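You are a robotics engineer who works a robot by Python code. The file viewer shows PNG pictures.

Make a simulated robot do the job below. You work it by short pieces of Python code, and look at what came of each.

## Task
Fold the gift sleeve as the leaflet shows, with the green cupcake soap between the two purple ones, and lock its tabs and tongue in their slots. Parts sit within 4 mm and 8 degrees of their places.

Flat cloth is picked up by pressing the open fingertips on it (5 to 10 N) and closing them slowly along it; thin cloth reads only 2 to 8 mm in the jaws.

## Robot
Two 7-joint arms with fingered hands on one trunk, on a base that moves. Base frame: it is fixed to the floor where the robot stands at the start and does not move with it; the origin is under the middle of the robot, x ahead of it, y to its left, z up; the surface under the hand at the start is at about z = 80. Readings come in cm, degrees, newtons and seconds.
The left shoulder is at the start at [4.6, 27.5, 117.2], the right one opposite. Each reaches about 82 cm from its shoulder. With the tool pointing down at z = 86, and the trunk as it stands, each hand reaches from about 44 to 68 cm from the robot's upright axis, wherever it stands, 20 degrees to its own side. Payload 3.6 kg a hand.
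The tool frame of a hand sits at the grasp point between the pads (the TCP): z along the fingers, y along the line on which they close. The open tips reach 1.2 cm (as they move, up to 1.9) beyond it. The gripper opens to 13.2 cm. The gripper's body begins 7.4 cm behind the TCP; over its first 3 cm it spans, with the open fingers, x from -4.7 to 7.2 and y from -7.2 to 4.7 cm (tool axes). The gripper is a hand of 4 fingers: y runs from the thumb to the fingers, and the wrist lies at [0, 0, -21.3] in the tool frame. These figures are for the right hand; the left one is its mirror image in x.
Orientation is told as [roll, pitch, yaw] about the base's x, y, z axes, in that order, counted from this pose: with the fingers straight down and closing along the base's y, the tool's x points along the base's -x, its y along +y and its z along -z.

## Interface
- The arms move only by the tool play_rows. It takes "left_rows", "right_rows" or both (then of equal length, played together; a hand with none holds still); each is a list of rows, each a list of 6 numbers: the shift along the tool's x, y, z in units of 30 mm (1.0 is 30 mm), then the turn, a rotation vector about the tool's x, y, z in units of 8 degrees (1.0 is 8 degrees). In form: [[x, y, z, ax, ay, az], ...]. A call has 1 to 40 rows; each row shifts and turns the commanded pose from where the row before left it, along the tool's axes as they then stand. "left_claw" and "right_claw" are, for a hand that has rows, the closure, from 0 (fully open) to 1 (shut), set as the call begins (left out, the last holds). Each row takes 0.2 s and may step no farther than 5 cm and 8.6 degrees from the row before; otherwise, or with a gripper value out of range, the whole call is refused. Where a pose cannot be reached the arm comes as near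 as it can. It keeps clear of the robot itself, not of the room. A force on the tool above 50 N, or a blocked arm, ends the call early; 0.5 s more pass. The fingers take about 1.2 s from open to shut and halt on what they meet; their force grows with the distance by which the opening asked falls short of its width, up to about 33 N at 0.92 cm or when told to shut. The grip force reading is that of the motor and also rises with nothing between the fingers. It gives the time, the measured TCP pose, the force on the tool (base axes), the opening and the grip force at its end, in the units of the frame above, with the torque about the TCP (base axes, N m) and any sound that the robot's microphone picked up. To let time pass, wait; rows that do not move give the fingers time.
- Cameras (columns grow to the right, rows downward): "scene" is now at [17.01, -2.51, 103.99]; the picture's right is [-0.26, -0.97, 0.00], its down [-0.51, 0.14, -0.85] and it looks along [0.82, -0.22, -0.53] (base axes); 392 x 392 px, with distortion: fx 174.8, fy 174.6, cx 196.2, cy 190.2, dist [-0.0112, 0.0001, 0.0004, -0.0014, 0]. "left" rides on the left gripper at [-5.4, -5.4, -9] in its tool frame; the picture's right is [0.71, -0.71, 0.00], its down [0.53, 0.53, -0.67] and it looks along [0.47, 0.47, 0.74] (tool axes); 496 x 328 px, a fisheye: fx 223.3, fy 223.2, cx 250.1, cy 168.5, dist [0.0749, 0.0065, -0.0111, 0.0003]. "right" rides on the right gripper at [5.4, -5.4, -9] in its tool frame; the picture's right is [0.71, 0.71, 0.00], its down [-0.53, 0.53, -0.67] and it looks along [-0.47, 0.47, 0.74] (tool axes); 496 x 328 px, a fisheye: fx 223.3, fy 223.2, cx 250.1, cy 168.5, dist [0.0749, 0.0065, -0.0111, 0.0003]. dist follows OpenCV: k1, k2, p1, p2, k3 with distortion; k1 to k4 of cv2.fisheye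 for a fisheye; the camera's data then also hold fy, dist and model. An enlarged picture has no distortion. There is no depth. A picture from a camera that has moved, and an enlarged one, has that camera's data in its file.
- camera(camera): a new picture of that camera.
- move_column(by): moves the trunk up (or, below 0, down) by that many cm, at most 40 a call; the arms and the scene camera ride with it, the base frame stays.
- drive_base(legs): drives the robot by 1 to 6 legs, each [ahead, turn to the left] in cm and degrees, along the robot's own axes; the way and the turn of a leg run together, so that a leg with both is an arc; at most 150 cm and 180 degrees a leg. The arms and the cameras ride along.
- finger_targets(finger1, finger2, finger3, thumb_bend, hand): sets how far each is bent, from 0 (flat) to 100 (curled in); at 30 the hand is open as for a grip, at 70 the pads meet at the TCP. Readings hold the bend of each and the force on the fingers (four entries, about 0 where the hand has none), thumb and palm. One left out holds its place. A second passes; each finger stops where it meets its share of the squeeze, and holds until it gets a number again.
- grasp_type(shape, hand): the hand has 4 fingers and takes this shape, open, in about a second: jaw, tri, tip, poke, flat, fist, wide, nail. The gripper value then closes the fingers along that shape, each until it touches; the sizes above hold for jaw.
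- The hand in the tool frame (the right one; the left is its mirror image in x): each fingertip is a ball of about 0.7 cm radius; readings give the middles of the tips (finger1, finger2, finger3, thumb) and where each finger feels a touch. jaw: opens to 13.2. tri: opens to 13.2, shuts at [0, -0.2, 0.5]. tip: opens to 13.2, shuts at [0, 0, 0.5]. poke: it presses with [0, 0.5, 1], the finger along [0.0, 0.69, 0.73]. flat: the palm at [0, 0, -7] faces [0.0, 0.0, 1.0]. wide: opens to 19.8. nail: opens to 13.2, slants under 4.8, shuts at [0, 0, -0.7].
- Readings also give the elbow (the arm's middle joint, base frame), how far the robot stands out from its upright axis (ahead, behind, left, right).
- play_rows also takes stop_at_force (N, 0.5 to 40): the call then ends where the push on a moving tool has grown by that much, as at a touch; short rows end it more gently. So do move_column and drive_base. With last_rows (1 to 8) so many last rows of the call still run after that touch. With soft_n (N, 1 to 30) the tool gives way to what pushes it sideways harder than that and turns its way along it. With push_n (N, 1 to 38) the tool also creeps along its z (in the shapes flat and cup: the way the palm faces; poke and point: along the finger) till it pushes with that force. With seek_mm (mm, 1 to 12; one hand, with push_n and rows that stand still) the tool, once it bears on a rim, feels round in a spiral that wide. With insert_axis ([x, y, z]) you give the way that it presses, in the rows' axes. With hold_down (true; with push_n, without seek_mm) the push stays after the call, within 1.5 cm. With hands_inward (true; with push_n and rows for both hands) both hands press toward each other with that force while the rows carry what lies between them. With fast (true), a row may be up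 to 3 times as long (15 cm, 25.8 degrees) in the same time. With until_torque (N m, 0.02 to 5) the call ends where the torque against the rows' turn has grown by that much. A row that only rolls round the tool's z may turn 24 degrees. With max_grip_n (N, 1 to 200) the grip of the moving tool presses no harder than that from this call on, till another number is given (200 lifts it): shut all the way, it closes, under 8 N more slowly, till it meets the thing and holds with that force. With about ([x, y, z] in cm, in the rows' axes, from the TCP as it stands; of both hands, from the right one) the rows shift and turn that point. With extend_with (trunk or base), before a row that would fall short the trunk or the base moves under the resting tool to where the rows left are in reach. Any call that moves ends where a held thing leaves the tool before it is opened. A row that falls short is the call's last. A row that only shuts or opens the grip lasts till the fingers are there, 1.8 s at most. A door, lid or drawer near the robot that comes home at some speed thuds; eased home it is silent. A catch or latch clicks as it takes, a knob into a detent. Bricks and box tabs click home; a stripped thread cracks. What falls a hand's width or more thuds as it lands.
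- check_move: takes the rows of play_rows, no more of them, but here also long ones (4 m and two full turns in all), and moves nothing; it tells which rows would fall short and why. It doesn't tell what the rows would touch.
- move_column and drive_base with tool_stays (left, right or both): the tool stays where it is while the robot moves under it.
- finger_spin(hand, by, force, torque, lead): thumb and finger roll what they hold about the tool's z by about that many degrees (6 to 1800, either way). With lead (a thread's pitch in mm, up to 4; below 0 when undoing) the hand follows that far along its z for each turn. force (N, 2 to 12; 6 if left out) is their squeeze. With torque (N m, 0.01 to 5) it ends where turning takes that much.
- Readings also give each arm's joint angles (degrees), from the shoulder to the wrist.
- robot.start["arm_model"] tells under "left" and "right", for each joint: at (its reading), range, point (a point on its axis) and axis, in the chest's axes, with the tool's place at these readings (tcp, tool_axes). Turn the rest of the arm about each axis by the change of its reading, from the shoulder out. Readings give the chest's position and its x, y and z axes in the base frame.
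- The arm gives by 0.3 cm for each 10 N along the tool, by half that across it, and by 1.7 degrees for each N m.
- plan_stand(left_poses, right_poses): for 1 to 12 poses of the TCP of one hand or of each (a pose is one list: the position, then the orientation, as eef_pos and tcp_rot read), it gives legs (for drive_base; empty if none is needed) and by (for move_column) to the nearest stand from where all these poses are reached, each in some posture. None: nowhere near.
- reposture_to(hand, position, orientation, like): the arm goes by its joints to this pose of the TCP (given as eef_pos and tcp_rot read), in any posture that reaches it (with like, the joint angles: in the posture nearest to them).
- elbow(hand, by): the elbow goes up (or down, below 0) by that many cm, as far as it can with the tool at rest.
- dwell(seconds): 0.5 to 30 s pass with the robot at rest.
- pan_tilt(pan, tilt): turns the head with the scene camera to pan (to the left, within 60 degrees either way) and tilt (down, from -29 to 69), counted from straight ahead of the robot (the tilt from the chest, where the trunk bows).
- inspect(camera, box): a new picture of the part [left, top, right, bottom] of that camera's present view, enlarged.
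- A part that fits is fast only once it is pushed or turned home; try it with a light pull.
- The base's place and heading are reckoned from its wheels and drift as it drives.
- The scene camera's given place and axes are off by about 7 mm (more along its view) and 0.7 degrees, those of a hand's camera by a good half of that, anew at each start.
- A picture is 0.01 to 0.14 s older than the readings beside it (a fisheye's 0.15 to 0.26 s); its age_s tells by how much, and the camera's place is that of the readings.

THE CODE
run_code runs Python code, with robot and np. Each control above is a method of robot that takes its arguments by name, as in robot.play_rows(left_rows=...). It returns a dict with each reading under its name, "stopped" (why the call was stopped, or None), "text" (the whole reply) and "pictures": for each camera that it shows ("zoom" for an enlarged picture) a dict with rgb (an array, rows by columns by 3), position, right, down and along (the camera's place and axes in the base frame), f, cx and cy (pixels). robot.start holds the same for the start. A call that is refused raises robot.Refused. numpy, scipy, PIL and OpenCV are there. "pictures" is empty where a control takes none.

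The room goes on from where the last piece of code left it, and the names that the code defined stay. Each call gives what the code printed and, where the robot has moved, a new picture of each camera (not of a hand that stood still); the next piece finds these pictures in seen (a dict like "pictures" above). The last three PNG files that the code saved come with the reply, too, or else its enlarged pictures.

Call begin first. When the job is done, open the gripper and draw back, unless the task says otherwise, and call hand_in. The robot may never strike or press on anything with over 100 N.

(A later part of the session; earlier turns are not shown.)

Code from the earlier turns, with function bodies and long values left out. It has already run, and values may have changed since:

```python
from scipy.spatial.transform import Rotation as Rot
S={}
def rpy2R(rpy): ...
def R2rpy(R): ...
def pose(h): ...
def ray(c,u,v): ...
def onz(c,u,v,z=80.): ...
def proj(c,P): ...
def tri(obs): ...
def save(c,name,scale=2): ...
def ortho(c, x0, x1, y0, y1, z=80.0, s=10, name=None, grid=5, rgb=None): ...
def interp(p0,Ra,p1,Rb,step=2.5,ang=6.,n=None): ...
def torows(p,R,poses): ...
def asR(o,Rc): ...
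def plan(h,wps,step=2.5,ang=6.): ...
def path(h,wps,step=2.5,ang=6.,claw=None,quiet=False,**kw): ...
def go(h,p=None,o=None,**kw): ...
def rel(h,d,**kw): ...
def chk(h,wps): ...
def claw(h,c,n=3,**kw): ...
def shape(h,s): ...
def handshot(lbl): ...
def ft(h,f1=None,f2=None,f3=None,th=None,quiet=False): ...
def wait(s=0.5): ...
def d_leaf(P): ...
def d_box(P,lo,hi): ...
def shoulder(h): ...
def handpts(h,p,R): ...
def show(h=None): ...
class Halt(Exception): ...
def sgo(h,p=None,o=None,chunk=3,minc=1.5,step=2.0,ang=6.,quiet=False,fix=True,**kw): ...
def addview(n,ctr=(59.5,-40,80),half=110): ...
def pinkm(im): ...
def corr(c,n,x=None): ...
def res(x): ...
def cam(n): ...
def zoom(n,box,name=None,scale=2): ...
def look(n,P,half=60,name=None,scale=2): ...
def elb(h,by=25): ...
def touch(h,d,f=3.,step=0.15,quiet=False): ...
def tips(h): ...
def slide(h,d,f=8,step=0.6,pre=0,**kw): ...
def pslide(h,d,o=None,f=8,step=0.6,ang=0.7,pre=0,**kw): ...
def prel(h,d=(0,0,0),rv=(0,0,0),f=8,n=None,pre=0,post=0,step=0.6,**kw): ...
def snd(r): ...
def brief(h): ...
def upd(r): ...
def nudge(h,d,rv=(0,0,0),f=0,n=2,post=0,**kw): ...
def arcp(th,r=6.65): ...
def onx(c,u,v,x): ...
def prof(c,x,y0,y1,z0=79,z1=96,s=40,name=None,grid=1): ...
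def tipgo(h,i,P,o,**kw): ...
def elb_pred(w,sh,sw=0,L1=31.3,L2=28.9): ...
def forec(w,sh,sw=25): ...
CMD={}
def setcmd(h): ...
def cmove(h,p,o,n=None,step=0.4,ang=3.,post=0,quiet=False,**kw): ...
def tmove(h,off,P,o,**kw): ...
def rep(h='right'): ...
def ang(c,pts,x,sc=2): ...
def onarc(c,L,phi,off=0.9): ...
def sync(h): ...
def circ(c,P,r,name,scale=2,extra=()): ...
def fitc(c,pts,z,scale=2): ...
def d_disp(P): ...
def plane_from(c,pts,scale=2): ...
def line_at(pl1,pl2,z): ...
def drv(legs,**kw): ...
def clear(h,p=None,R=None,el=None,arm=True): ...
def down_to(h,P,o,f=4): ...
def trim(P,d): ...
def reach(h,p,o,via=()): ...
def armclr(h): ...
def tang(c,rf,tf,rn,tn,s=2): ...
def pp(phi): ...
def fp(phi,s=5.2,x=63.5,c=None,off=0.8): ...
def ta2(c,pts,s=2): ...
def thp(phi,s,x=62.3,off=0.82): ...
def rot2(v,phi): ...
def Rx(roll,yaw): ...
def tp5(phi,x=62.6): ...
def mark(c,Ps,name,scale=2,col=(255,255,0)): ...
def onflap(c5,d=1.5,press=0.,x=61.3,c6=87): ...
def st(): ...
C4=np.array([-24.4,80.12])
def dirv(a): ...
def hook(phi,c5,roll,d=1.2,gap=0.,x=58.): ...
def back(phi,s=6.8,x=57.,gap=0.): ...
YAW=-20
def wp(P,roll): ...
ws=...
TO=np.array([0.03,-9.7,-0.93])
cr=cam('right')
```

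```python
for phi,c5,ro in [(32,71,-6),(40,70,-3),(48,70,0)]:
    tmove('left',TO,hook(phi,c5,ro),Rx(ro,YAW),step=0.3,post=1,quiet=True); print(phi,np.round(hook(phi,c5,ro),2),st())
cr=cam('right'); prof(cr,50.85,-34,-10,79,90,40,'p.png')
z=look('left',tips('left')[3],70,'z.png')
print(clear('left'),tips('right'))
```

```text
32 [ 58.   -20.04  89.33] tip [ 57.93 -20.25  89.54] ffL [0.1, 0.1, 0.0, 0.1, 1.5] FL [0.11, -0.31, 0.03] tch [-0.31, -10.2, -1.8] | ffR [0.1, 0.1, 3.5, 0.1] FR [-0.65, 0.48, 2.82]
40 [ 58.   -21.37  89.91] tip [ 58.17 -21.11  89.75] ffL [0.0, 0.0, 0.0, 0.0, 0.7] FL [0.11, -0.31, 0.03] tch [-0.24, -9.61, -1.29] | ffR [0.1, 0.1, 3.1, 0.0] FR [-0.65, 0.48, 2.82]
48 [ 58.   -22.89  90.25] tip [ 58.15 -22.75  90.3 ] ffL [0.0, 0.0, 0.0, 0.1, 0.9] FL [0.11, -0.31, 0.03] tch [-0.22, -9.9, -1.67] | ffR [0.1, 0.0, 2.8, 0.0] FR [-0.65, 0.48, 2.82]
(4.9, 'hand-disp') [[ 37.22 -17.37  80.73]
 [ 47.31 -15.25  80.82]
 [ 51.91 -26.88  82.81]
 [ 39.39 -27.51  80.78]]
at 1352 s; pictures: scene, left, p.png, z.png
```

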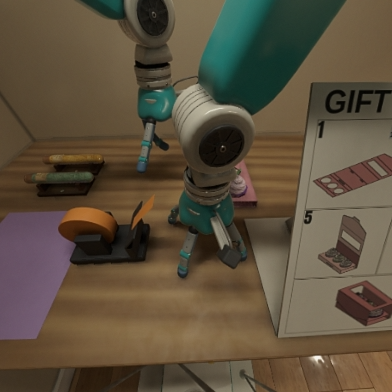

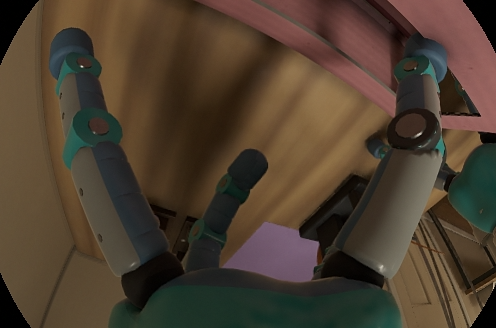

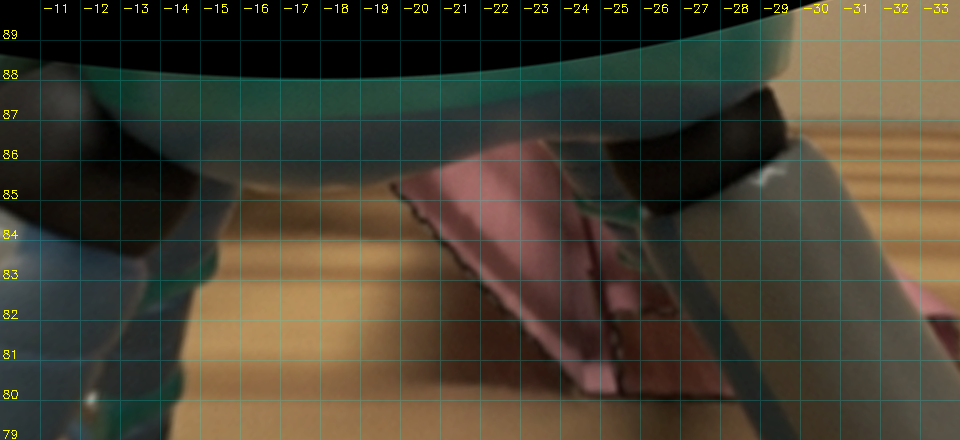

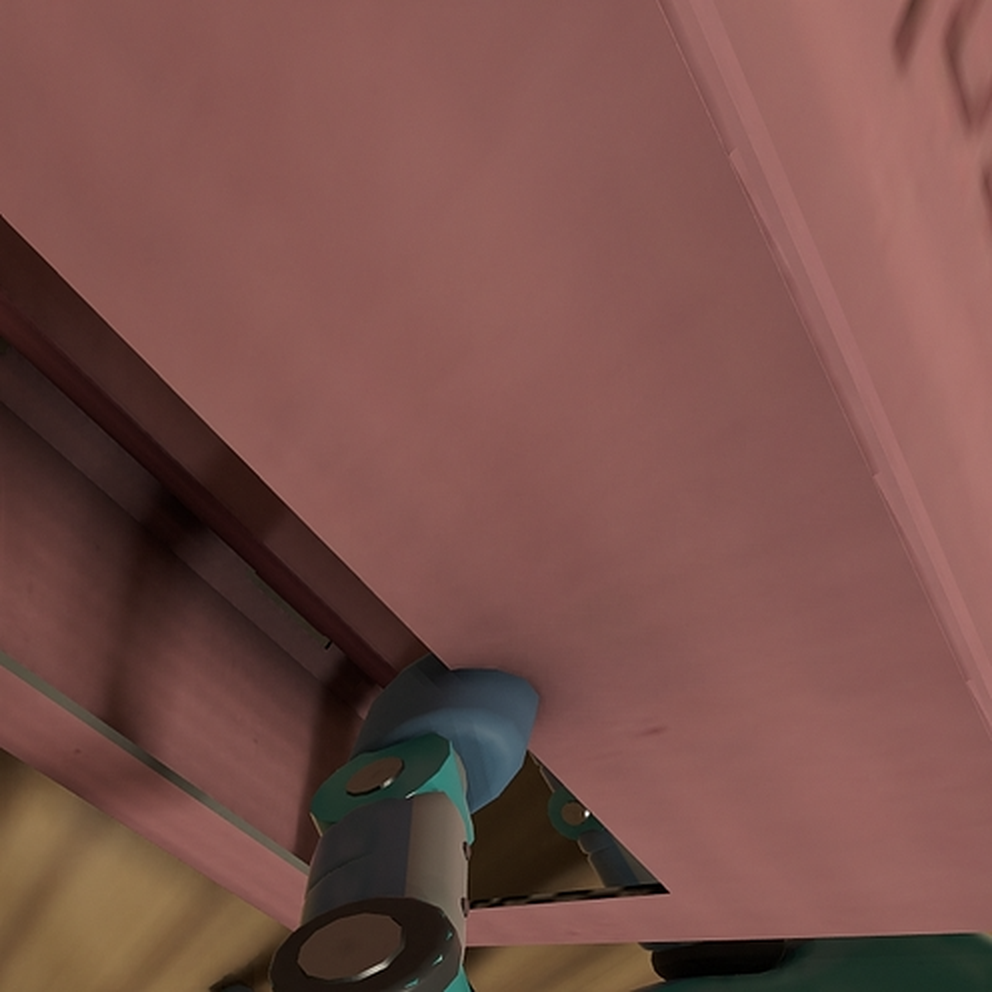

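```python
ws=[wp(hook(70,69,9),9),wp(hook(104,68,20),20)]; chk('left',ws)
for phi,c5,ro in [(58,69,4),(68,69,8),(78,68,12),(88,68,15)]:
    tmove('left',TO,hook(phi,c5,ro,d=1.0),Rx(ro,YAW),step=0.3,post=1,quiet=True); print(phi,np.round(hook(phi,c5,ro,d=1.),2),st())
    if max(S['left_finger forces'])>2.5: break
cr=cam('right'); prof(cr,50.85,-36,-12,79,90,40,'p.png')
z=look('left',tips('left')[3],90,'z.png'); look('scene',(53,-28,85),50,'z2.png')
print(clear('left'),tips('right'))
```

```text
3 left hand would fall short: row 2, 3 (row 2: the arm would meet the robot's body; short by 0.8 cm and 1.0 degrees; no clear posture reaches the last pose from here; it does with the base 30.0 cm ahead and 0.0 to the left; it does with the tool turned by [-27.0, -12.0, -4.0] degrees about the base axes; with extend_with the robot looks for a place from which the rows are in reach)
left fingertips at the last pose, as now bent (base frame): [[70.4, -27.4, 89.2], [61.1, -24.3, 89.5], [51.9, -21.1, 91.6], [57.8, -33.1, 87.2]]
58 [ 58.  -24.6  90.6] tip [ 58.15 -24.79  90.82] ffL [0.1, 0.0, 0.0, 0.1, 1.9] FL [0.11, -0.31, 0.03] tch [-0.08, -10.05, -1.79] | ffR [0.1, 0.0, 3.3, 0.0] FR [-0.65, 0.48, 2.82]
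68 [ 58.   -26.55  90.39] tip [ 57.83 -26.59  90.83] ffL [0.0, 0.1, 0.1, 0.1, 1.6] FL [0.11, -0.31, 0.03] tch [-0.11, -10.1, -2.03] | ffR [0.2, 0.0, 3.3, 0.0] FR [-0.65, 0.48, 2.82]
78 [ 58.   -28.36  89.93] tip [ 58.09 -28.    89.9 ] ffL [0.0, 0.0, 0.1, 0.0, 1.1] FL [0.11, -0.31, 0.03] tch [-0.04, -9.57, -1.79] | ffR [0.3, 0.0, 3.3, 0.0] FR [-0.65, 0.48, 2.82]
88 [ 58.   -30.16  89.06] tip [ 58.21 -28.98  89.25] ffL [0.0, 0.0, 0.0, 0.0, 0.4] FL [0.11, -0.31, 0.03] tch [-0.13, -8.92, -1.97] | ffR [0.5, 0.0, 2.7, 0.0] FR [-0.65, 0.48, 2.82]
(7.9, 'hand-disp') [[ 37.43 -17.5   80.57]
 [ 47.38 -15.3   80.64]
 [ 51.9  -26.98  82.71]
 [ 39.46 -27.57  80.6 ]]
at 1362 s; pictures: scene, left, p.png, z.png, z2.png
```

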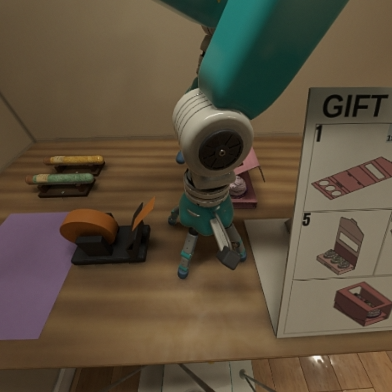

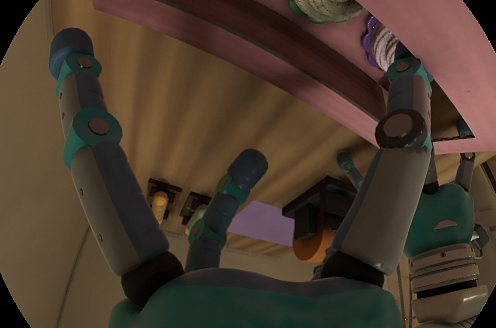

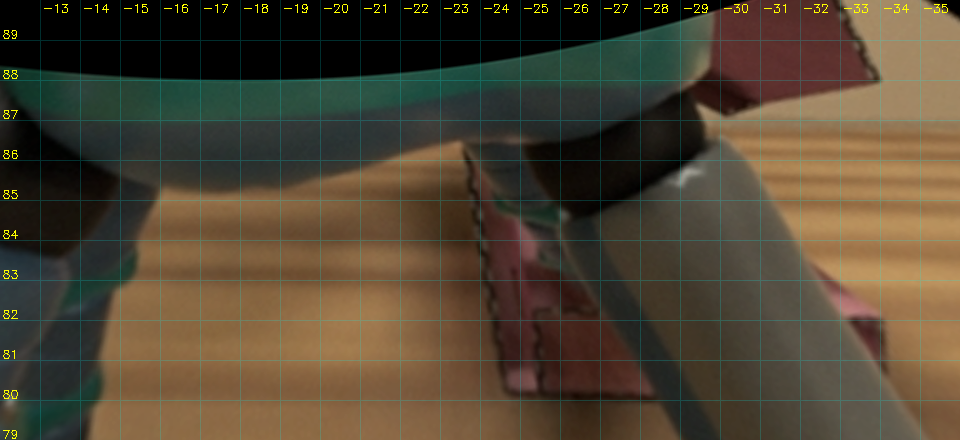

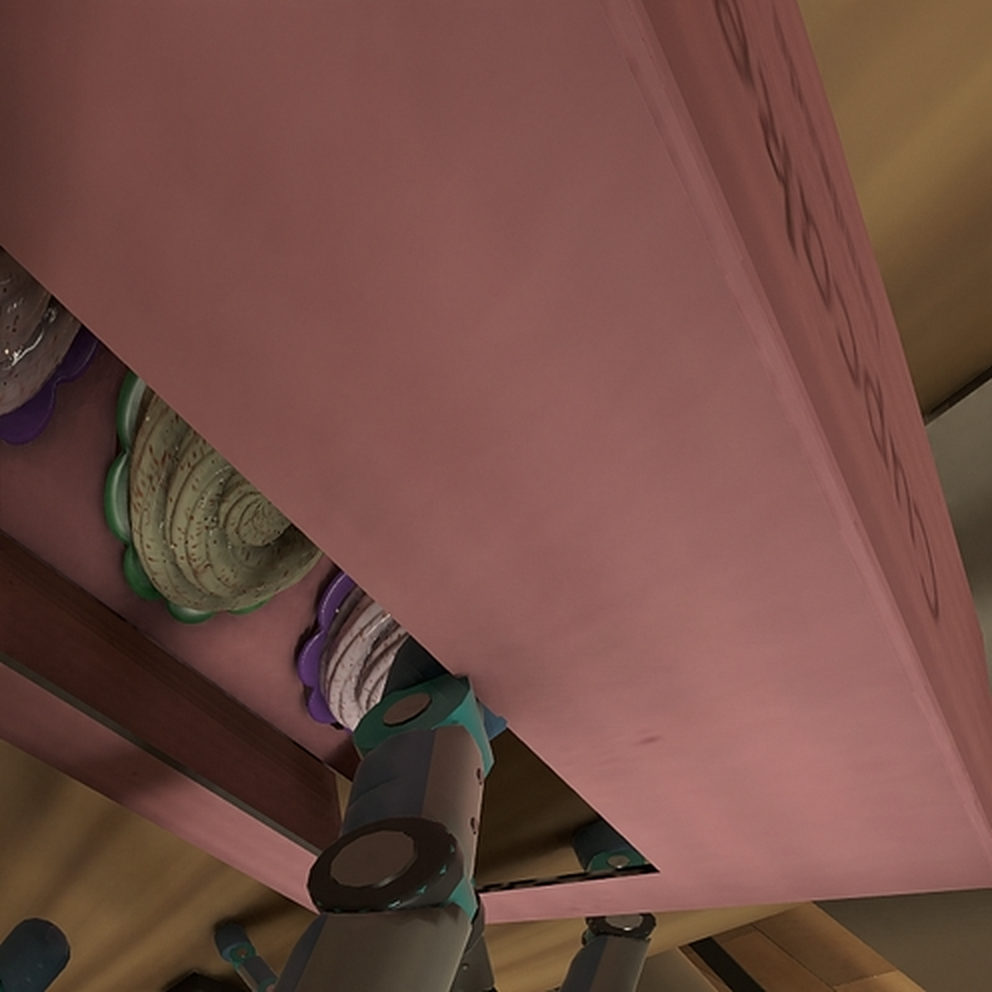

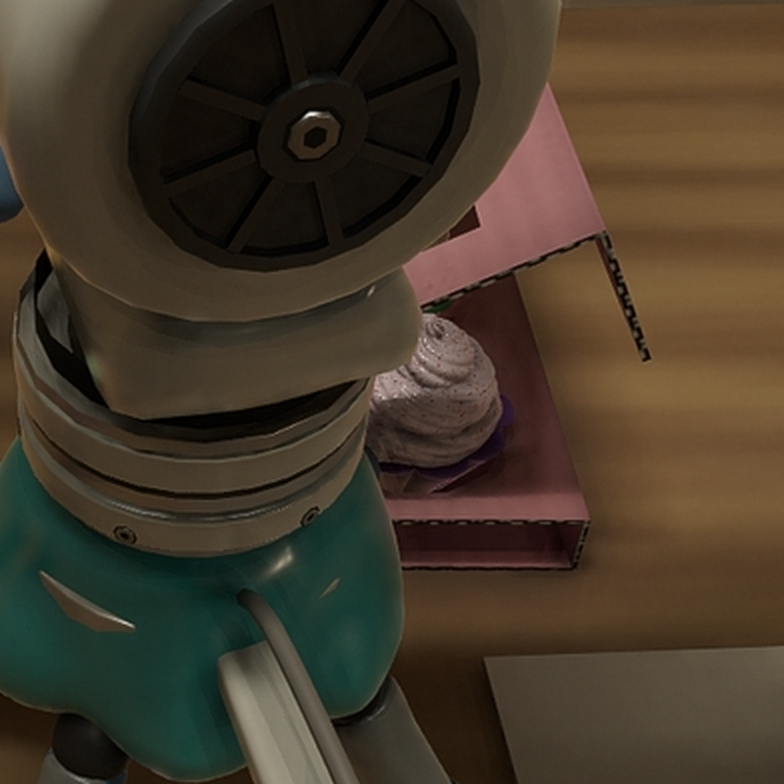

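```python
show(); print(CMD['left'][0], S['left_fingertips'], S['left_bend'], S['left_joints'] if 'left_joints' in S else [k for k in S if 'left' in k])
print({k:S[k] for k in S if 'chest' in k or 'base' in k or 'trunk' in k or 'column' in k})
for yaw in [-20,0,-35]:
  for ro in [5,10,15]:
    R=Rx(ro,yaw); P=hook(104,68,ro,d=1.0); reach('left',np.round(P-R@TO,1),R) if False else None
    rows=plan('left',[(P-R@TO,R)],step=3,ang=8); print(yaw,ro,robot.check_move(left_rows=rows)['text'].split('\n')[0][:160])
```

```text
left pos [61.37, -20.49, 90.73] rot [13.2, 4.9, -19.4] F [-0.2, 1.5, -1.2] w 11.95 ff [0.0, 0.0, 0.0, 0.0, 0.4, 0.1] elb [42.7, -5.32, 120.21] clr (7.9, 'hand-disp')
right pos [43.44, -21.42, 81.12] rot [0.2, -0.6, -32.8] F [0.6, 0.7, 3.9] w 8.79 ff [0.5, 0.0, 2.7, 0.0, 0.2, 0.0] elb [42.83, -35.66, 127.91] clr (0.5, 'fore-leaf')
[ 61.35 -21.12  90.51] [[-9.83, -0.05, -1.12], [-0.03, -0.25, -0.29], [9.85, -0.02, -1.17], [0.03, -9.16, -0.62]] [0.0, 77.0, 0.0, 30.0] ['left_eef_pos', 'left_tcp_rot', 'left_contact_force', 'left_torque', 'left_grip_width', 'left_grip_force', 'left_shape', 'left_bend', 'left_finger forces', 'left_fingertips', 'left_joint angles', 'left_elbow', 'trunk travel left (down, up)', "left joints allow a turn about the tool's z of", 'left_mean force', 'the left forearm leant on something, up to 25 N', 'stopped in row 4 (left hand)', 'the left forearm leant on something, up to 5 N', 'the left forearm leant on something, up to 6 N', 'the left forearm leant on something, up to 4 N', 'stopped in row 17 (left hand)', 'left_still pressing with', 'stopped in row 15 (left hand)', 'stopped in row 3 (left hand)', 'stopped in row 11 (left hand)', 'stopped in row 12 (left hand)', 'stopped in row 21 (left hand)', 'stopped in row 9 (left hand)', 'stopped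 in row 14 (left hand)', 'left_touch']
{'trunk travel left (down, up)': [-51.9, 15.7], 'chest position': [10.65, -18.15, 124.45], 'chest axes': [[0.9991, -0.0429, -0.0076], [0.0429, 0.9991, 0.0], [0.0076, -0.0003, 1.0]]}
-20 5 left hand would fall short: row 1, 2 (row 1: the arm would meet the robot's body; short by 0.8 cm and 2.0 degrees; the last pose is in reach with the trunk move
-20 10 left hand would fall short: row 1, 2 (row 1: the arm would meet the robot's body; short by 2.2 cm and 2.0 degrees; the last pose is in reach with the trunk move
-20 15 left hand would fall short: row 1, 2 (row 1: the arm would meet the robot's body; short by 1.9 cm and 0.0 degrees; the last pose is in reach with the trunk move
0 5 every row is in reach
0 10 every row is in reach
0 15 left hand would fall short: row 2, 3 (row 2: the arm would meet the robot's body; short by 1.6 cm and 7.0 degrees; the last pose is in reach with the trunk move
-35 5 left hand would fall short: row 1, 2, 3 (row 1: the arm would meet the robot's body; short by 2.1 cm and 6.0 degrees; the last pose is in reach with the trunk m
-35 10 left hand would fall short: row 1, 2 (row 1: the arm would meet the robot's body; short by 2.9 cm and 8.0 degrees; no clear posture reaches the last pose from h
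-35 15 left hand would fall short: row 1, 2 (row 1: the arm would meet the robot's body; short by 2.7 cm and 8.0 degrees; no clear posture reaches the last pose from h
at 1362 s; pictures: scene
```

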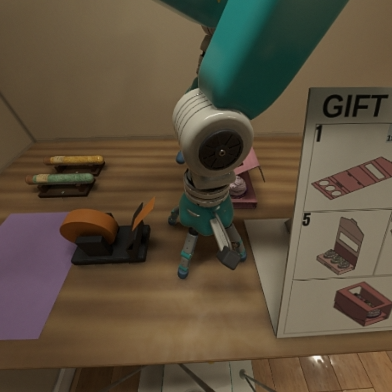

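```python
for phi,c5,ro in [(76,68,12),(64,68,8),(54,67,5),(46,66,3),(38,66,1)]:
    tmove('left',TO,hook(phi,c5,ro,d=1.0),Rx(ro,YAW),step=0.4,post=2,quiet=True); print(phi,np.round(hook(phi,c5,ro,d=1.),2),st())
cr=cam('right'); prof(cr,50.85,-36,-12,79,90,40,'p.png')
z=look('left',tips('left')[3],90,'z.png')
print(clear('left'),tips('right'))
```

```text
76 [ 58.   -27.98  90.07] tip [ 58.36 -26.69  90.15] ffL [0.0, 0.1, 0.0, 0.1, 0.2] FL [0.03, 0.63, -0.53] tch None | ffR [0.2, 0.0, 2.9, 0.0] FR [-0.09, -0.57, 3.4]
64 [ 58.   -25.65  90.6 ] tip [ 58.1  -25.01  90.97] ffL [0.0, 0.0, 0.0, 0.0, 0.0] FL [0.02, -0.2, 0.14] tch None | ffR [0.3, 0.1, 3.0, 0.0] FR [-0.25, -0.26, 3.33]
54 [ 58.   -23.56  90.71] tip [ 57.99 -22.9   91.04] ffL [0.0, 0.0, 0.0, 0.0, 0.0] FL [0.23, -0.04, 0.39] tch None | ffR [0.2, 0.0, 2.9, 0.0] FR [-0.01, -0.26, 3.36]
46 [ 58.   -21.85  90.53] tip [ 58.11 -21.21  90.67] ffL [0.1, 0.0, 0.0, 0.0, 0.0] FL [0.24, 0.33, 0.06] tch None | ffR [0.2, 0.0, 2.8, 0.0] FR [-0.47, -0.35, 2.95]
38 [ 58.   -20.29  90.06] tip [ 58.03 -19.59  90.25] ffL [0.0, 0.0, 0.0, 0.0, 0.0] FL [-0.39, 0.35, 0.3] tch None | ffR [0.2, 0.0, 2.7, 0.0] FR [0.18, -0.18, 3.31]
(4.8, 'hand-disp') [[ 37.29 -17.37  80.52]
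 [ 47.37 -15.28  80.63]
 [ 51.91 -26.94  82.71]
 [ 39.47 -27.56  80.59]]
at 1371 s; pictures: scene, left, p.png, z.png
```

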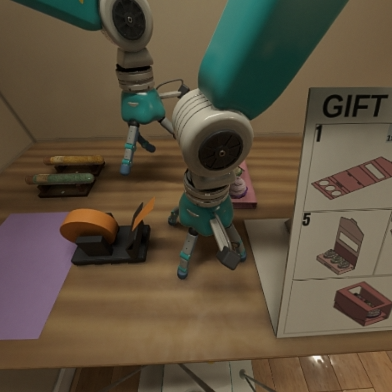

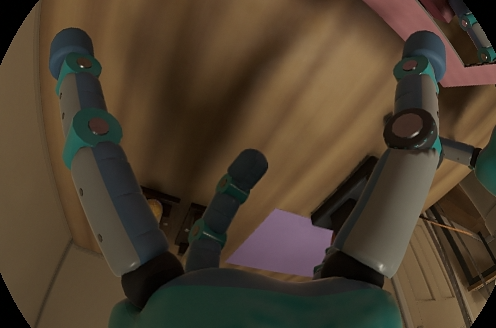

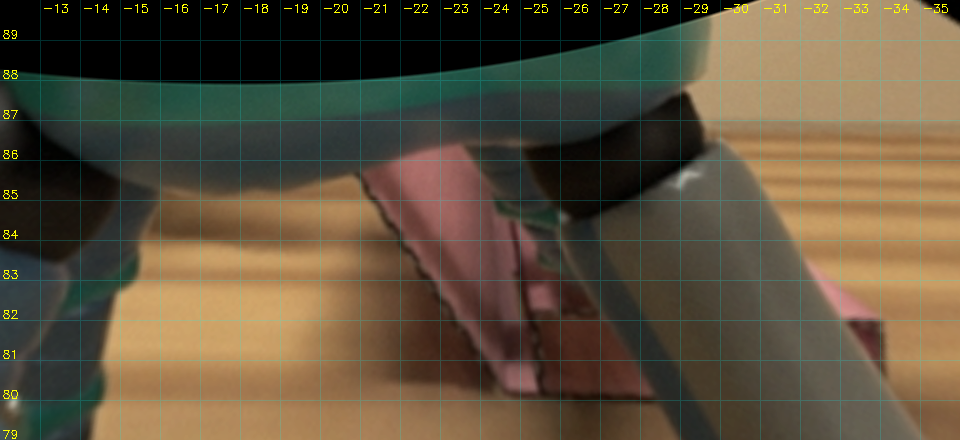

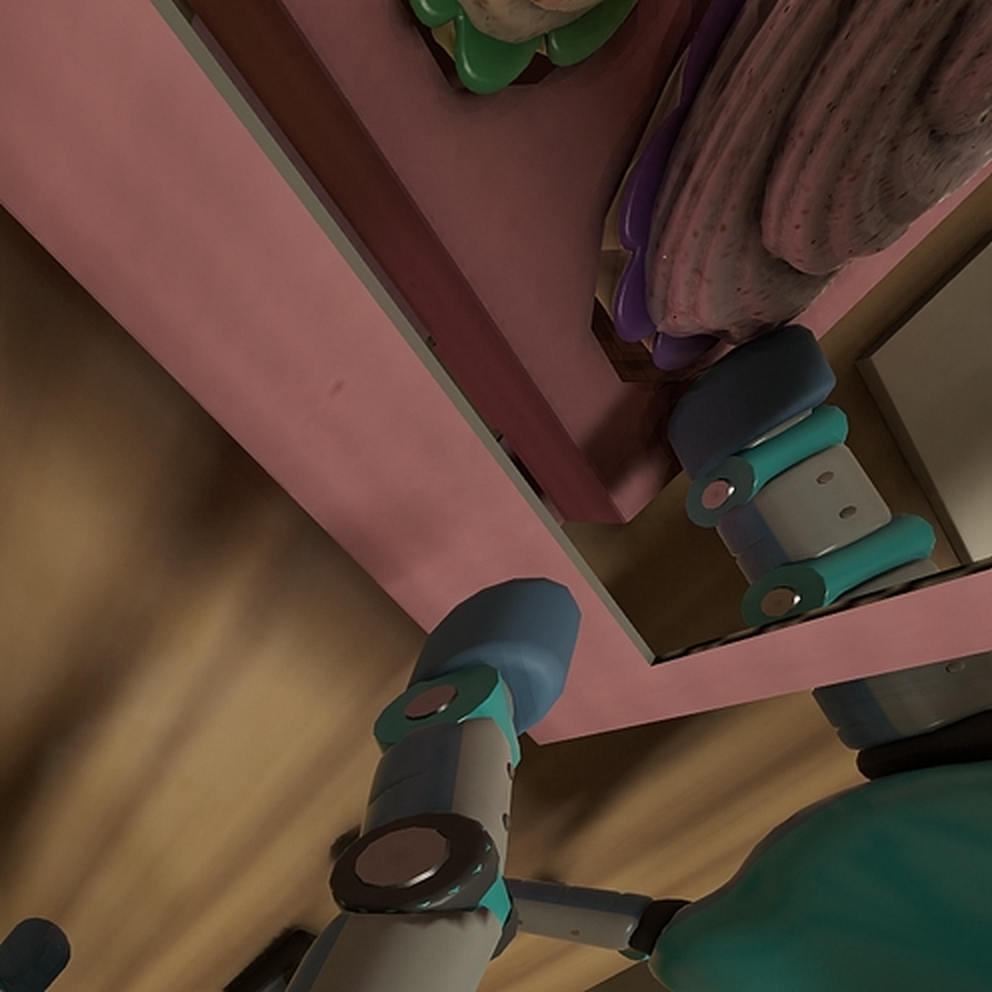

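```python
tmove('left',TO,(60,-17.5,94),Rx(0,-10),step=0.8,quiet=True)
sgo('left',(63,-12,97),(0,0,0))
shape('left','tip'); claw('left',0.417,n=6)
print(S['left_fingertips'])
rows=plan('left',[(np.array([62,-24,101.]),rpy2R((0,0,0)))],step=3,ang=8); print(robot.check_move(left_rows=rows)['text'][:200])
cl=cam('left'); save(cl,'l.png',2)
```

```text
left pos [63.03, -12.0, 97.25] rot [0.2, 0.1, -0.2] F [-0.2, 0.7, -0.2] w 12.23 ff [0.0, 0.0, 0.0, 0.1, 0.0, 0.0] elb [47.09, 10.96, 126.14] clr (9.9, 'hand-disp')
left tip tips [[-9.65, 0.07, -0.98], [0.04, 6.97, 0.58], [9.55, -0.03, -0.9], [0.07, -7.08, 0.63]] bend [5.0, 32.0, 5.0, 32.0] w 12.51
left pos [63.03, -12.0, 97.25] rot [0.1, 0.1, -0.2] F [0.3, 0.4, -0.1] w 7.64 ff [0.0, 0.0, 0.0, 0.0, 0.0, 0.0] elb [47.09, 10.96, 126.14] clr (10.1, 'hand-disp')
[[-9.59, -0.08, -0.92], [0.07, 4.57, 0.42], [9.34, 0.02, -0.59], [-0.04, -4.48, 0.57]]
every row is in reach
left fingertips at the last pose, as now bent (base frame): [[71.7, -24.0, 101.8], [62.1, -19.5, 100.4], [52.8, -24.0, 101.5], [62.1, -28.5, 100.3]]
at 1379 s; pictures: scene, left, l.png
```

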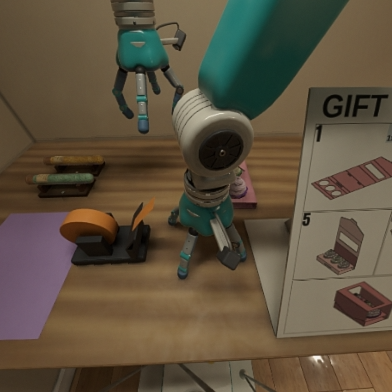

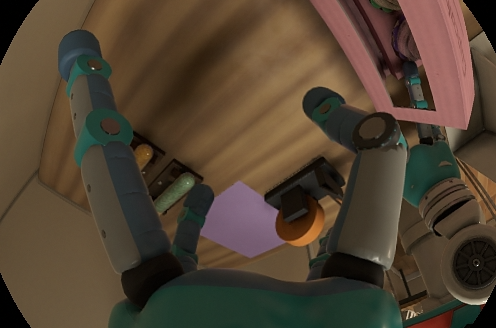

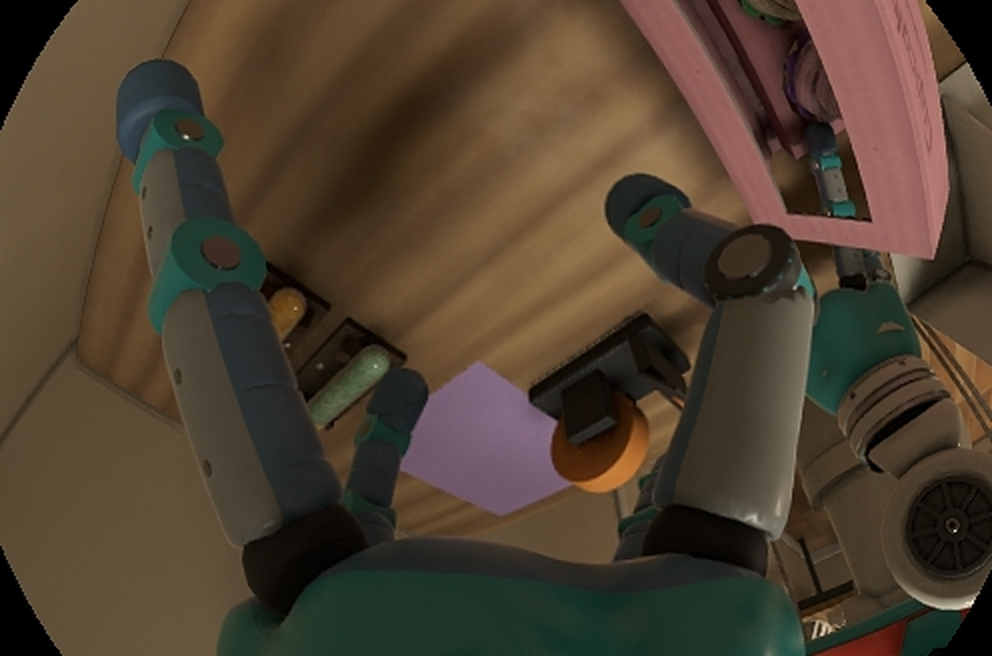

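```python
for p,o in [((67,-28,101),(0,0,0)),((66,-28,101),(-8,0,0)),((64,-27,101),(-8,0,0))]: reach('left',np.array(p,float),o)
```

```text
left [ 67. -28. 101.] (0, 0, 0) left hand would fall short: row 3 (row 3: the arm would meet the robot's body; short by 5.1 cm and 0.0 degrees; no clear posture reaches the last pose from here; it does 
left [ 66. -28. 101.] (-8, 0, 0) left hand would fall short: row 3 (row 3: the arm would meet the robot's body; short by 2.1 cm and 1.0 degrees; no clear posture reaches the last pose from here; it does 
left [ 64. -27. 101.] (-8, 0, 0) every row is in reach
at 1379 s; pictures: scene
```

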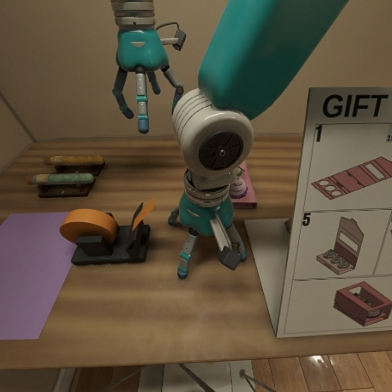

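```python
sgo('left',(63,-15,101),(-8,0,0),quiet=True); sgo('left',(64,-27,101),(-8,0,0)); 
robot.dwell(seconds=0.5)
cl=cam('left'); save(cl,'l.png',2); print(cl['position'])
ortho(cl,46,74,-38,-20,82.3,36,'o.png',grid=1)
cs=look('scene',(53,-28,87),55,'z2.png')
```

```text
left pos [64.1, -27.01, 100.99] rot [-8.1, 0.0, 0.1] F [-0.1, 0.6, 0.1] w 7.64 ff [0.0, 0.0, 0.0, 0.0, 0.0, 0.0] elb [44.67, -2.7, 125.53] clr (9.5, 'hand-wall')
[ 69.38 -31.12 111.48]
at 1383 s; pictures: scene, left, l.png, o.png, z2.png
```

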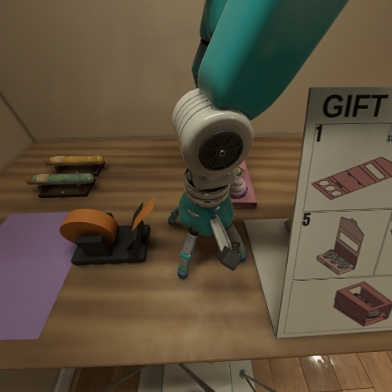

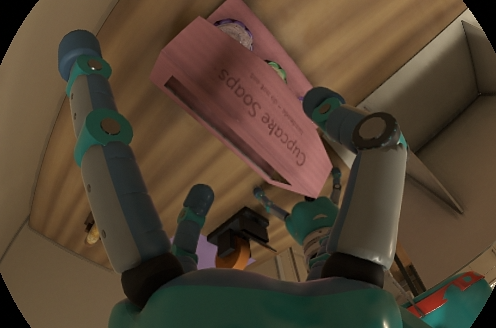

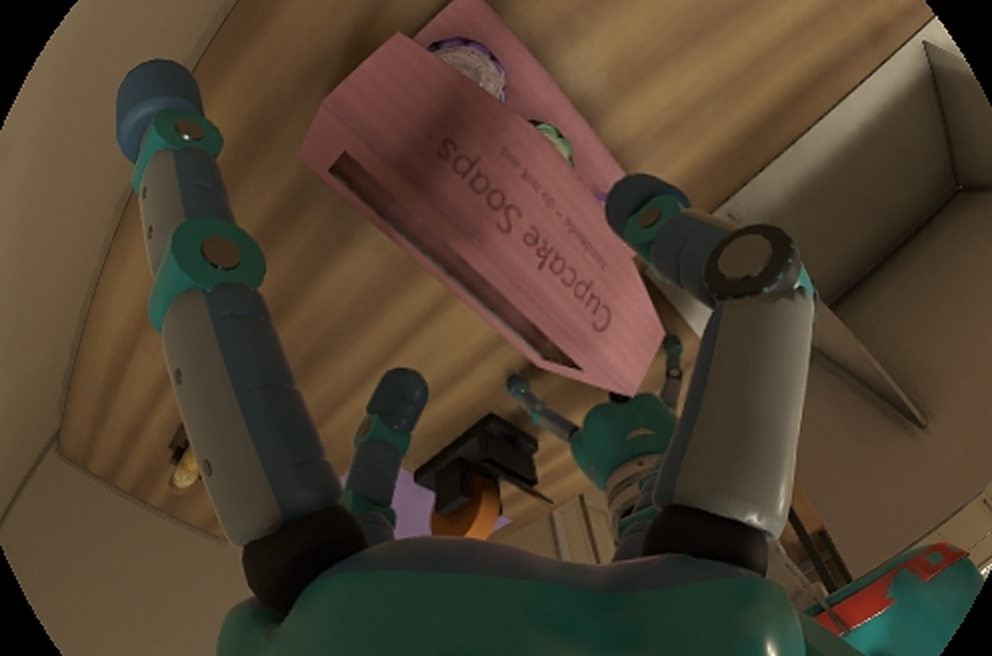

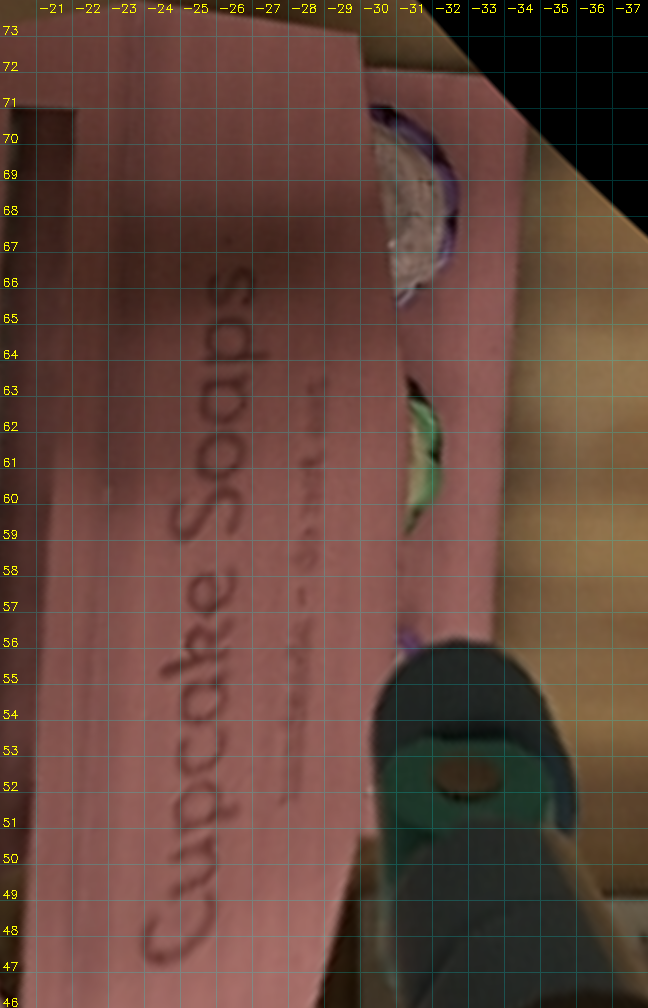

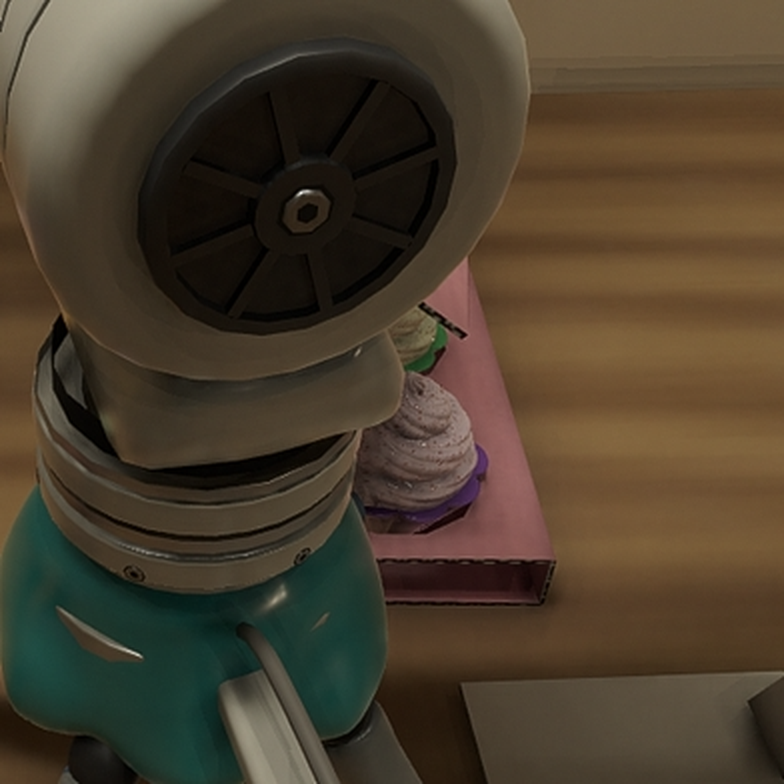

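```python
SY=-4.1; SO=np.array([51.1,-24.35,80.12]); HY=40.
def Rz(a): return Rot.from_euler('z',a,degrees=True).as_matrix()
def W_(a,bz): return SO+Rz(SY)@np.array([a,bz[0],bz[1]])
def tongue(th,ps,c6=91,c7=88):
    P6=7.45*dirv(th)+9.4*dirv(th+ps); P7=P6+6.4*dirv(th+ps+c6); return P6,P7,P7+1.25*dirv(th+ps+c6+c7)
claw('left',0.21,n=5); FT=np.array(S['left_fingertips']); print(FT)
def cap(th,ps,aF=4.9,rmin=-35,gapT=0.,gapF=0.):
    F=rot2([6.6,-0.85-gapF],th); T=7.45*dirv(th)+rot2([8.1,-0.8-gapT],th+ps)
    R0=Rx(0,HY); d0=R0@(FT[3]-FT[1]); a0=np.degrees(np.arctan2(d0[2],-d0[1]))
    d=T-F; ro=-(np.degrees(np.arctan2(d[1],-d[0]))-a0)
    if ro<rmin:
        R=Rz(SY)@Rx(rmin,HY); return W_(aF+d0[0],T)-R@FT[3],R,rmin
    R=Rz(SY)@Rx(ro,HY); return W_(aF,F)-R@FT[1],R,ro
path=[(56,65),(66,71),(76,76),(82,76),(90,73),(97,72),(97.5,77),(97,82),(94,86),(90,90)]
ws=[(np.array([61,-14,101.]),Rz(SY)@Rx(-20,20)),cap(45,65,gapT=1)[:2]]
for th,ps in path:
    p,R,ro=cap(th,ps); ws.append((p,R)); print(th,ps,round(ro,1),np.round(p,1),'f3',np.round(p+R@FT[2],1),'f2',np.round(p+R@FT[1],1),'tongue',np.round(tongue(th,ps)[2],2))
chk('left',ws)
```

```text
left pos [64.1, -27.06, 101.01] rot [-8.1, -0.1, 0.1] F [-0.5, 0.0, 0.6] w 10.39 ff [0.1, 0.0, 0.1, 0.0, 0.0, 0.0] elb [44.67, -2.7, 125.53] clr (9.5, 'hand-wall')
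[[-9.59 -0.08 -0.92]
 [ 0.08  5.86  0.54]
 [ 9.34  0.02 -0.59]
 [ 0.02 -5.97  0.62]]
56 65 -35 [ 60.1 -20.2  91.5] f3 [ 52.7 -24.2  95.4] f2 [ 56.6 -16.6  88.5] tongue [-5.48  9.76]
66 71 -35 [ 59.9 -23.2  90.9] f3 [ 52.5 -27.3  94.8] f2 [ 56.4 -19.6  87.9] tongue [-7.23  7.59]
76 76 -35 [ 59.7 -25.8  89.7] f3 [ 52.3 -29.9  93.7] f2 [ 56.2 -22.2  86.7] tongue [-8.31  5.33]
82 76 -31.3 [ 59.7 -26.7  89.3] f3 [ 52.2 -31.   92.9] f2 [ 56.1 -22.9  86.5] tongue [-8.82  4.44]
90 73 -26.0 [ 59.6 -27.9  89.1] f3 [ 52.1 -32.5  92.3] f2 [ 56.  -23.9  86.7] tongue [-9.56  3.66]
97 72 -19.9 [ 59.5 -28.9  88.8] f3 [ 52.  -33.8  91.4] f2 [ 56.  -24.7  86.8] tongue [-10.02   2.63]
97.5 77 -15.0 [ 59.5 -29.1  88.4] f3 [ 52.  -34.2  90.6] f2 [ 56.  -24.7  86.8] tongue [-9.59  1.77]
97 82 -11.1 [ 59.5 -29.2  88.2] f3 [ 51.9 -34.4  89.9] f2 [ 56.  -24.7  86.8] tongue [-9.06  1.11]
94 86 -10.5 [ 59.5 -28.8  88.1] f3 [ 52.  -34.1  89.8] f2 [ 56.  -24.3  86.8] tongue [-8.56  1.01]
90 90 -11.0 [ 59.6 -28.4  88.1] f3 [ 52.  -33.6  89.8] f2 [ 56.  -23.9  86.7] tongue [-8.04  1.03]
15 every row is in reach
left fingertips at the last pose, as now bent (base frame): [[67.3, -22.6, 87.9], [56.0, -23.7, 86.9], [52.0, -33.5, 89.9], [63.0, -33.1, 88.5]]
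at 1385 s; pictures: scene, left
```

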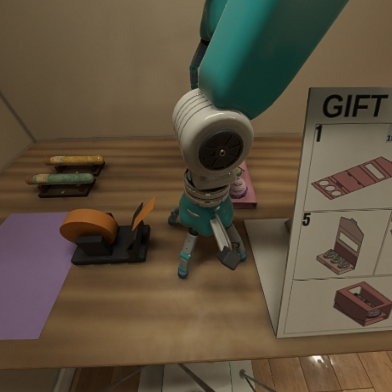

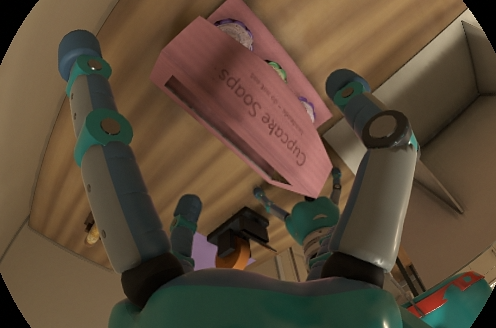

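```python
sgo('left',(62.5,-14,101),(-8,0,0),quiet=True)
sgo('left',(61.5,-13,99),Rz(SY)@Rx(-25,HY),quiet=True)
p,R,_=cap(46,65,gapT=0.5); sgo('left',p,R); print(tips('left'))
setcmd('left'); p,R,_=cap(53,65,gapT=0.0); cmove('left',p,R,post=3,quiet=True); print(st())
cl=cam('left'); save(cl,'l.png',2)
z=look('left',tips('left')[3],80,'z.png')
```

```text
left pos [60.31, -17.24, 91.38] rot [-28.3, 21.7, 30.3] F [-0.5, 0.7, 0.1] w 10.39 ff [0.1, 0.0, 0.1, 0.0, 0.1, 0.0] elb [44.78, 17.36, 117.38] clr (9.7, 'hand-disp')
[[ 68.09 -12.27  88.62]
 [ 56.73 -13.65  88.39]
 [ 52.83 -21.27  95.31]
 [ 63.82 -21.62  93.51]]
tip [ 63.84 -23.96  93.52] ffL [0.0, 0.0, 0.0, 0.0, 0.0] FL [-0.04, -0.42, -0.41] tch None | ffR [0.2, 0.0, 3.2, 0.0] FR [-0.27, -0.14, 3.11]
at 1396 s; pictures: scene, left, l.png, z.png
```

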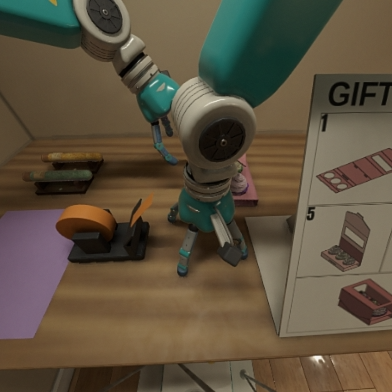

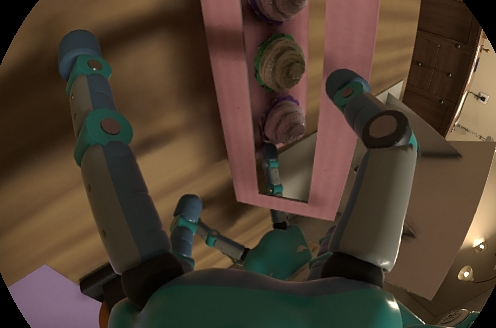

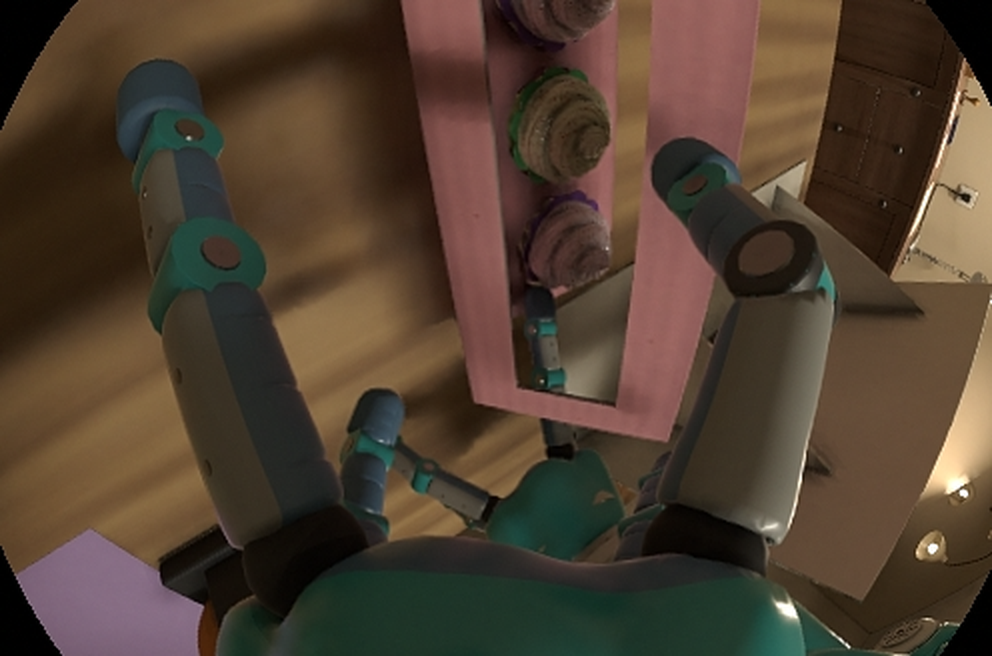

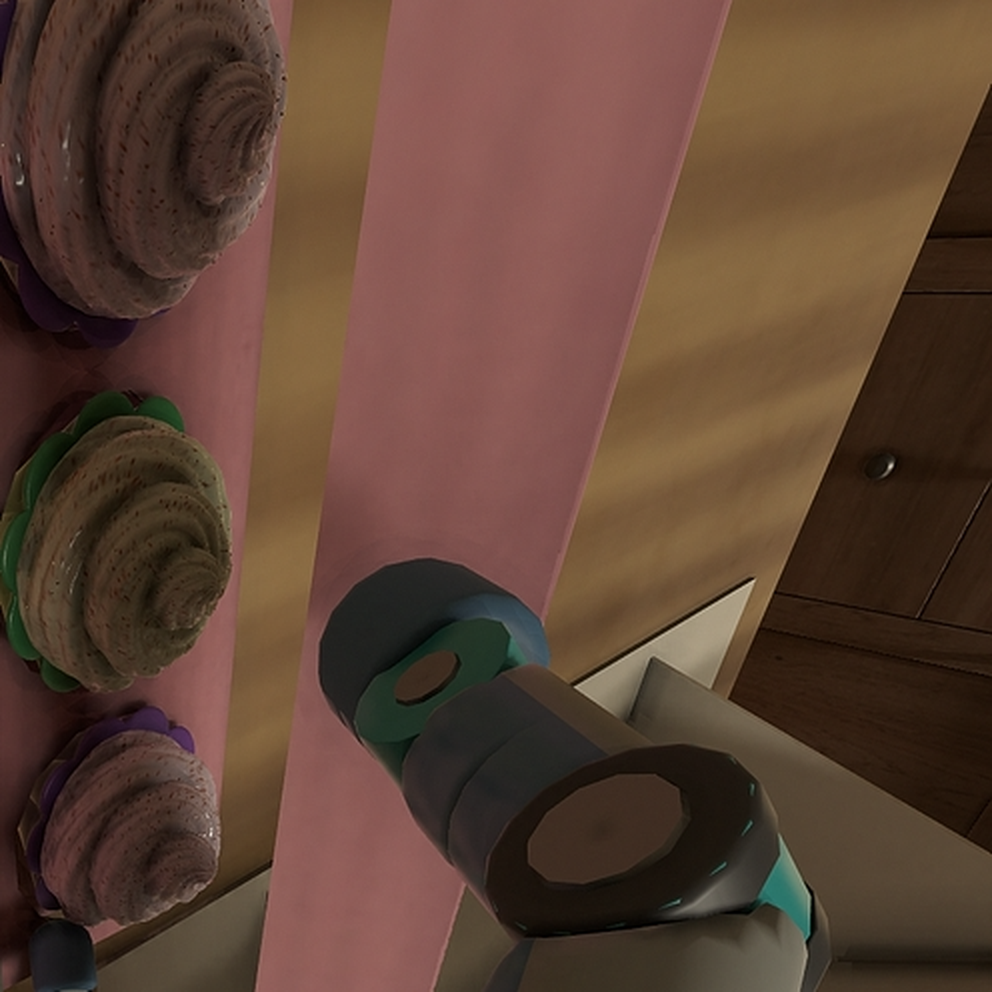

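```python
def gocap(th,ps,post=1,step=0.3,**kw):
    p,R,ro=cap(th,ps,**kw); r=cmove('left',p,R,post=post,quiet=True,step=step,ang=1.5)
    t=tips('left'); print((th,ps),'f2',t[1],'th',t[3],'ff',S['left_finger forces'][:5],'FR',S['right_finger forces'][:3],r.get('heard'))
    return r
def views(x=50.7):
    cr=cam('right'); prof(cr,50.9,-38,-18,79,91,45,'p.png')
    cs=look('scene',(52,-31,85),48); save(cs,'z2.png',2); prof(cs,x,-38,-28,79,92,60,'p2.png')
    return cr,cs
for th,ps in [(57,66),(62,68),(67,71),(72,74),(77,76),(82,76)]:
    gocap(th,ps)
    if max(S['left_finger forces'])>3: break
cr,cs=views()
```

```text
(57, 66) f2 [ 56.38 -17.    88.41] th [ 63.52 -24.93  93.51] ff [0.0, 0.0, 0.0, 0.0, 0.0] FR [0.1, 0.0, 3.3] None
(62, 68) f2 [ 56.45 -18.52  88.29] th [ 63.61 -26.42  93.41] ff [0.0, 0.1, 0.1, 0.1, 0.1] FR [0.2, 0.1, 3.2] None
(67, 71) f2 [ 56.39 -19.76  87.99] th [ 63.54 -27.67  93.12] ff [0.0, 0.0, 0.0, 0.0, 0.2] FR [0.2, 0.0, 3.2] None
(72, 74) f2 [ 56.23 -21.22  87.39] th [ 63.37 -29.17  92.46] ff [0.0, 2.5, 0.0, 0.0, 0.2] FR [0.2, 0.0, 3.0] None
(77, 76) f2 [ 56.06 -22.12  87.59] th [ 63.31 -30.24  92.53] ff [0.0, 17.0, 0.0, 0.0, 0.0] FR [0.4, 0.0, 3.2] None
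at 1404 s; pictures: scene, left, p.png, z2.png, p2.png
```

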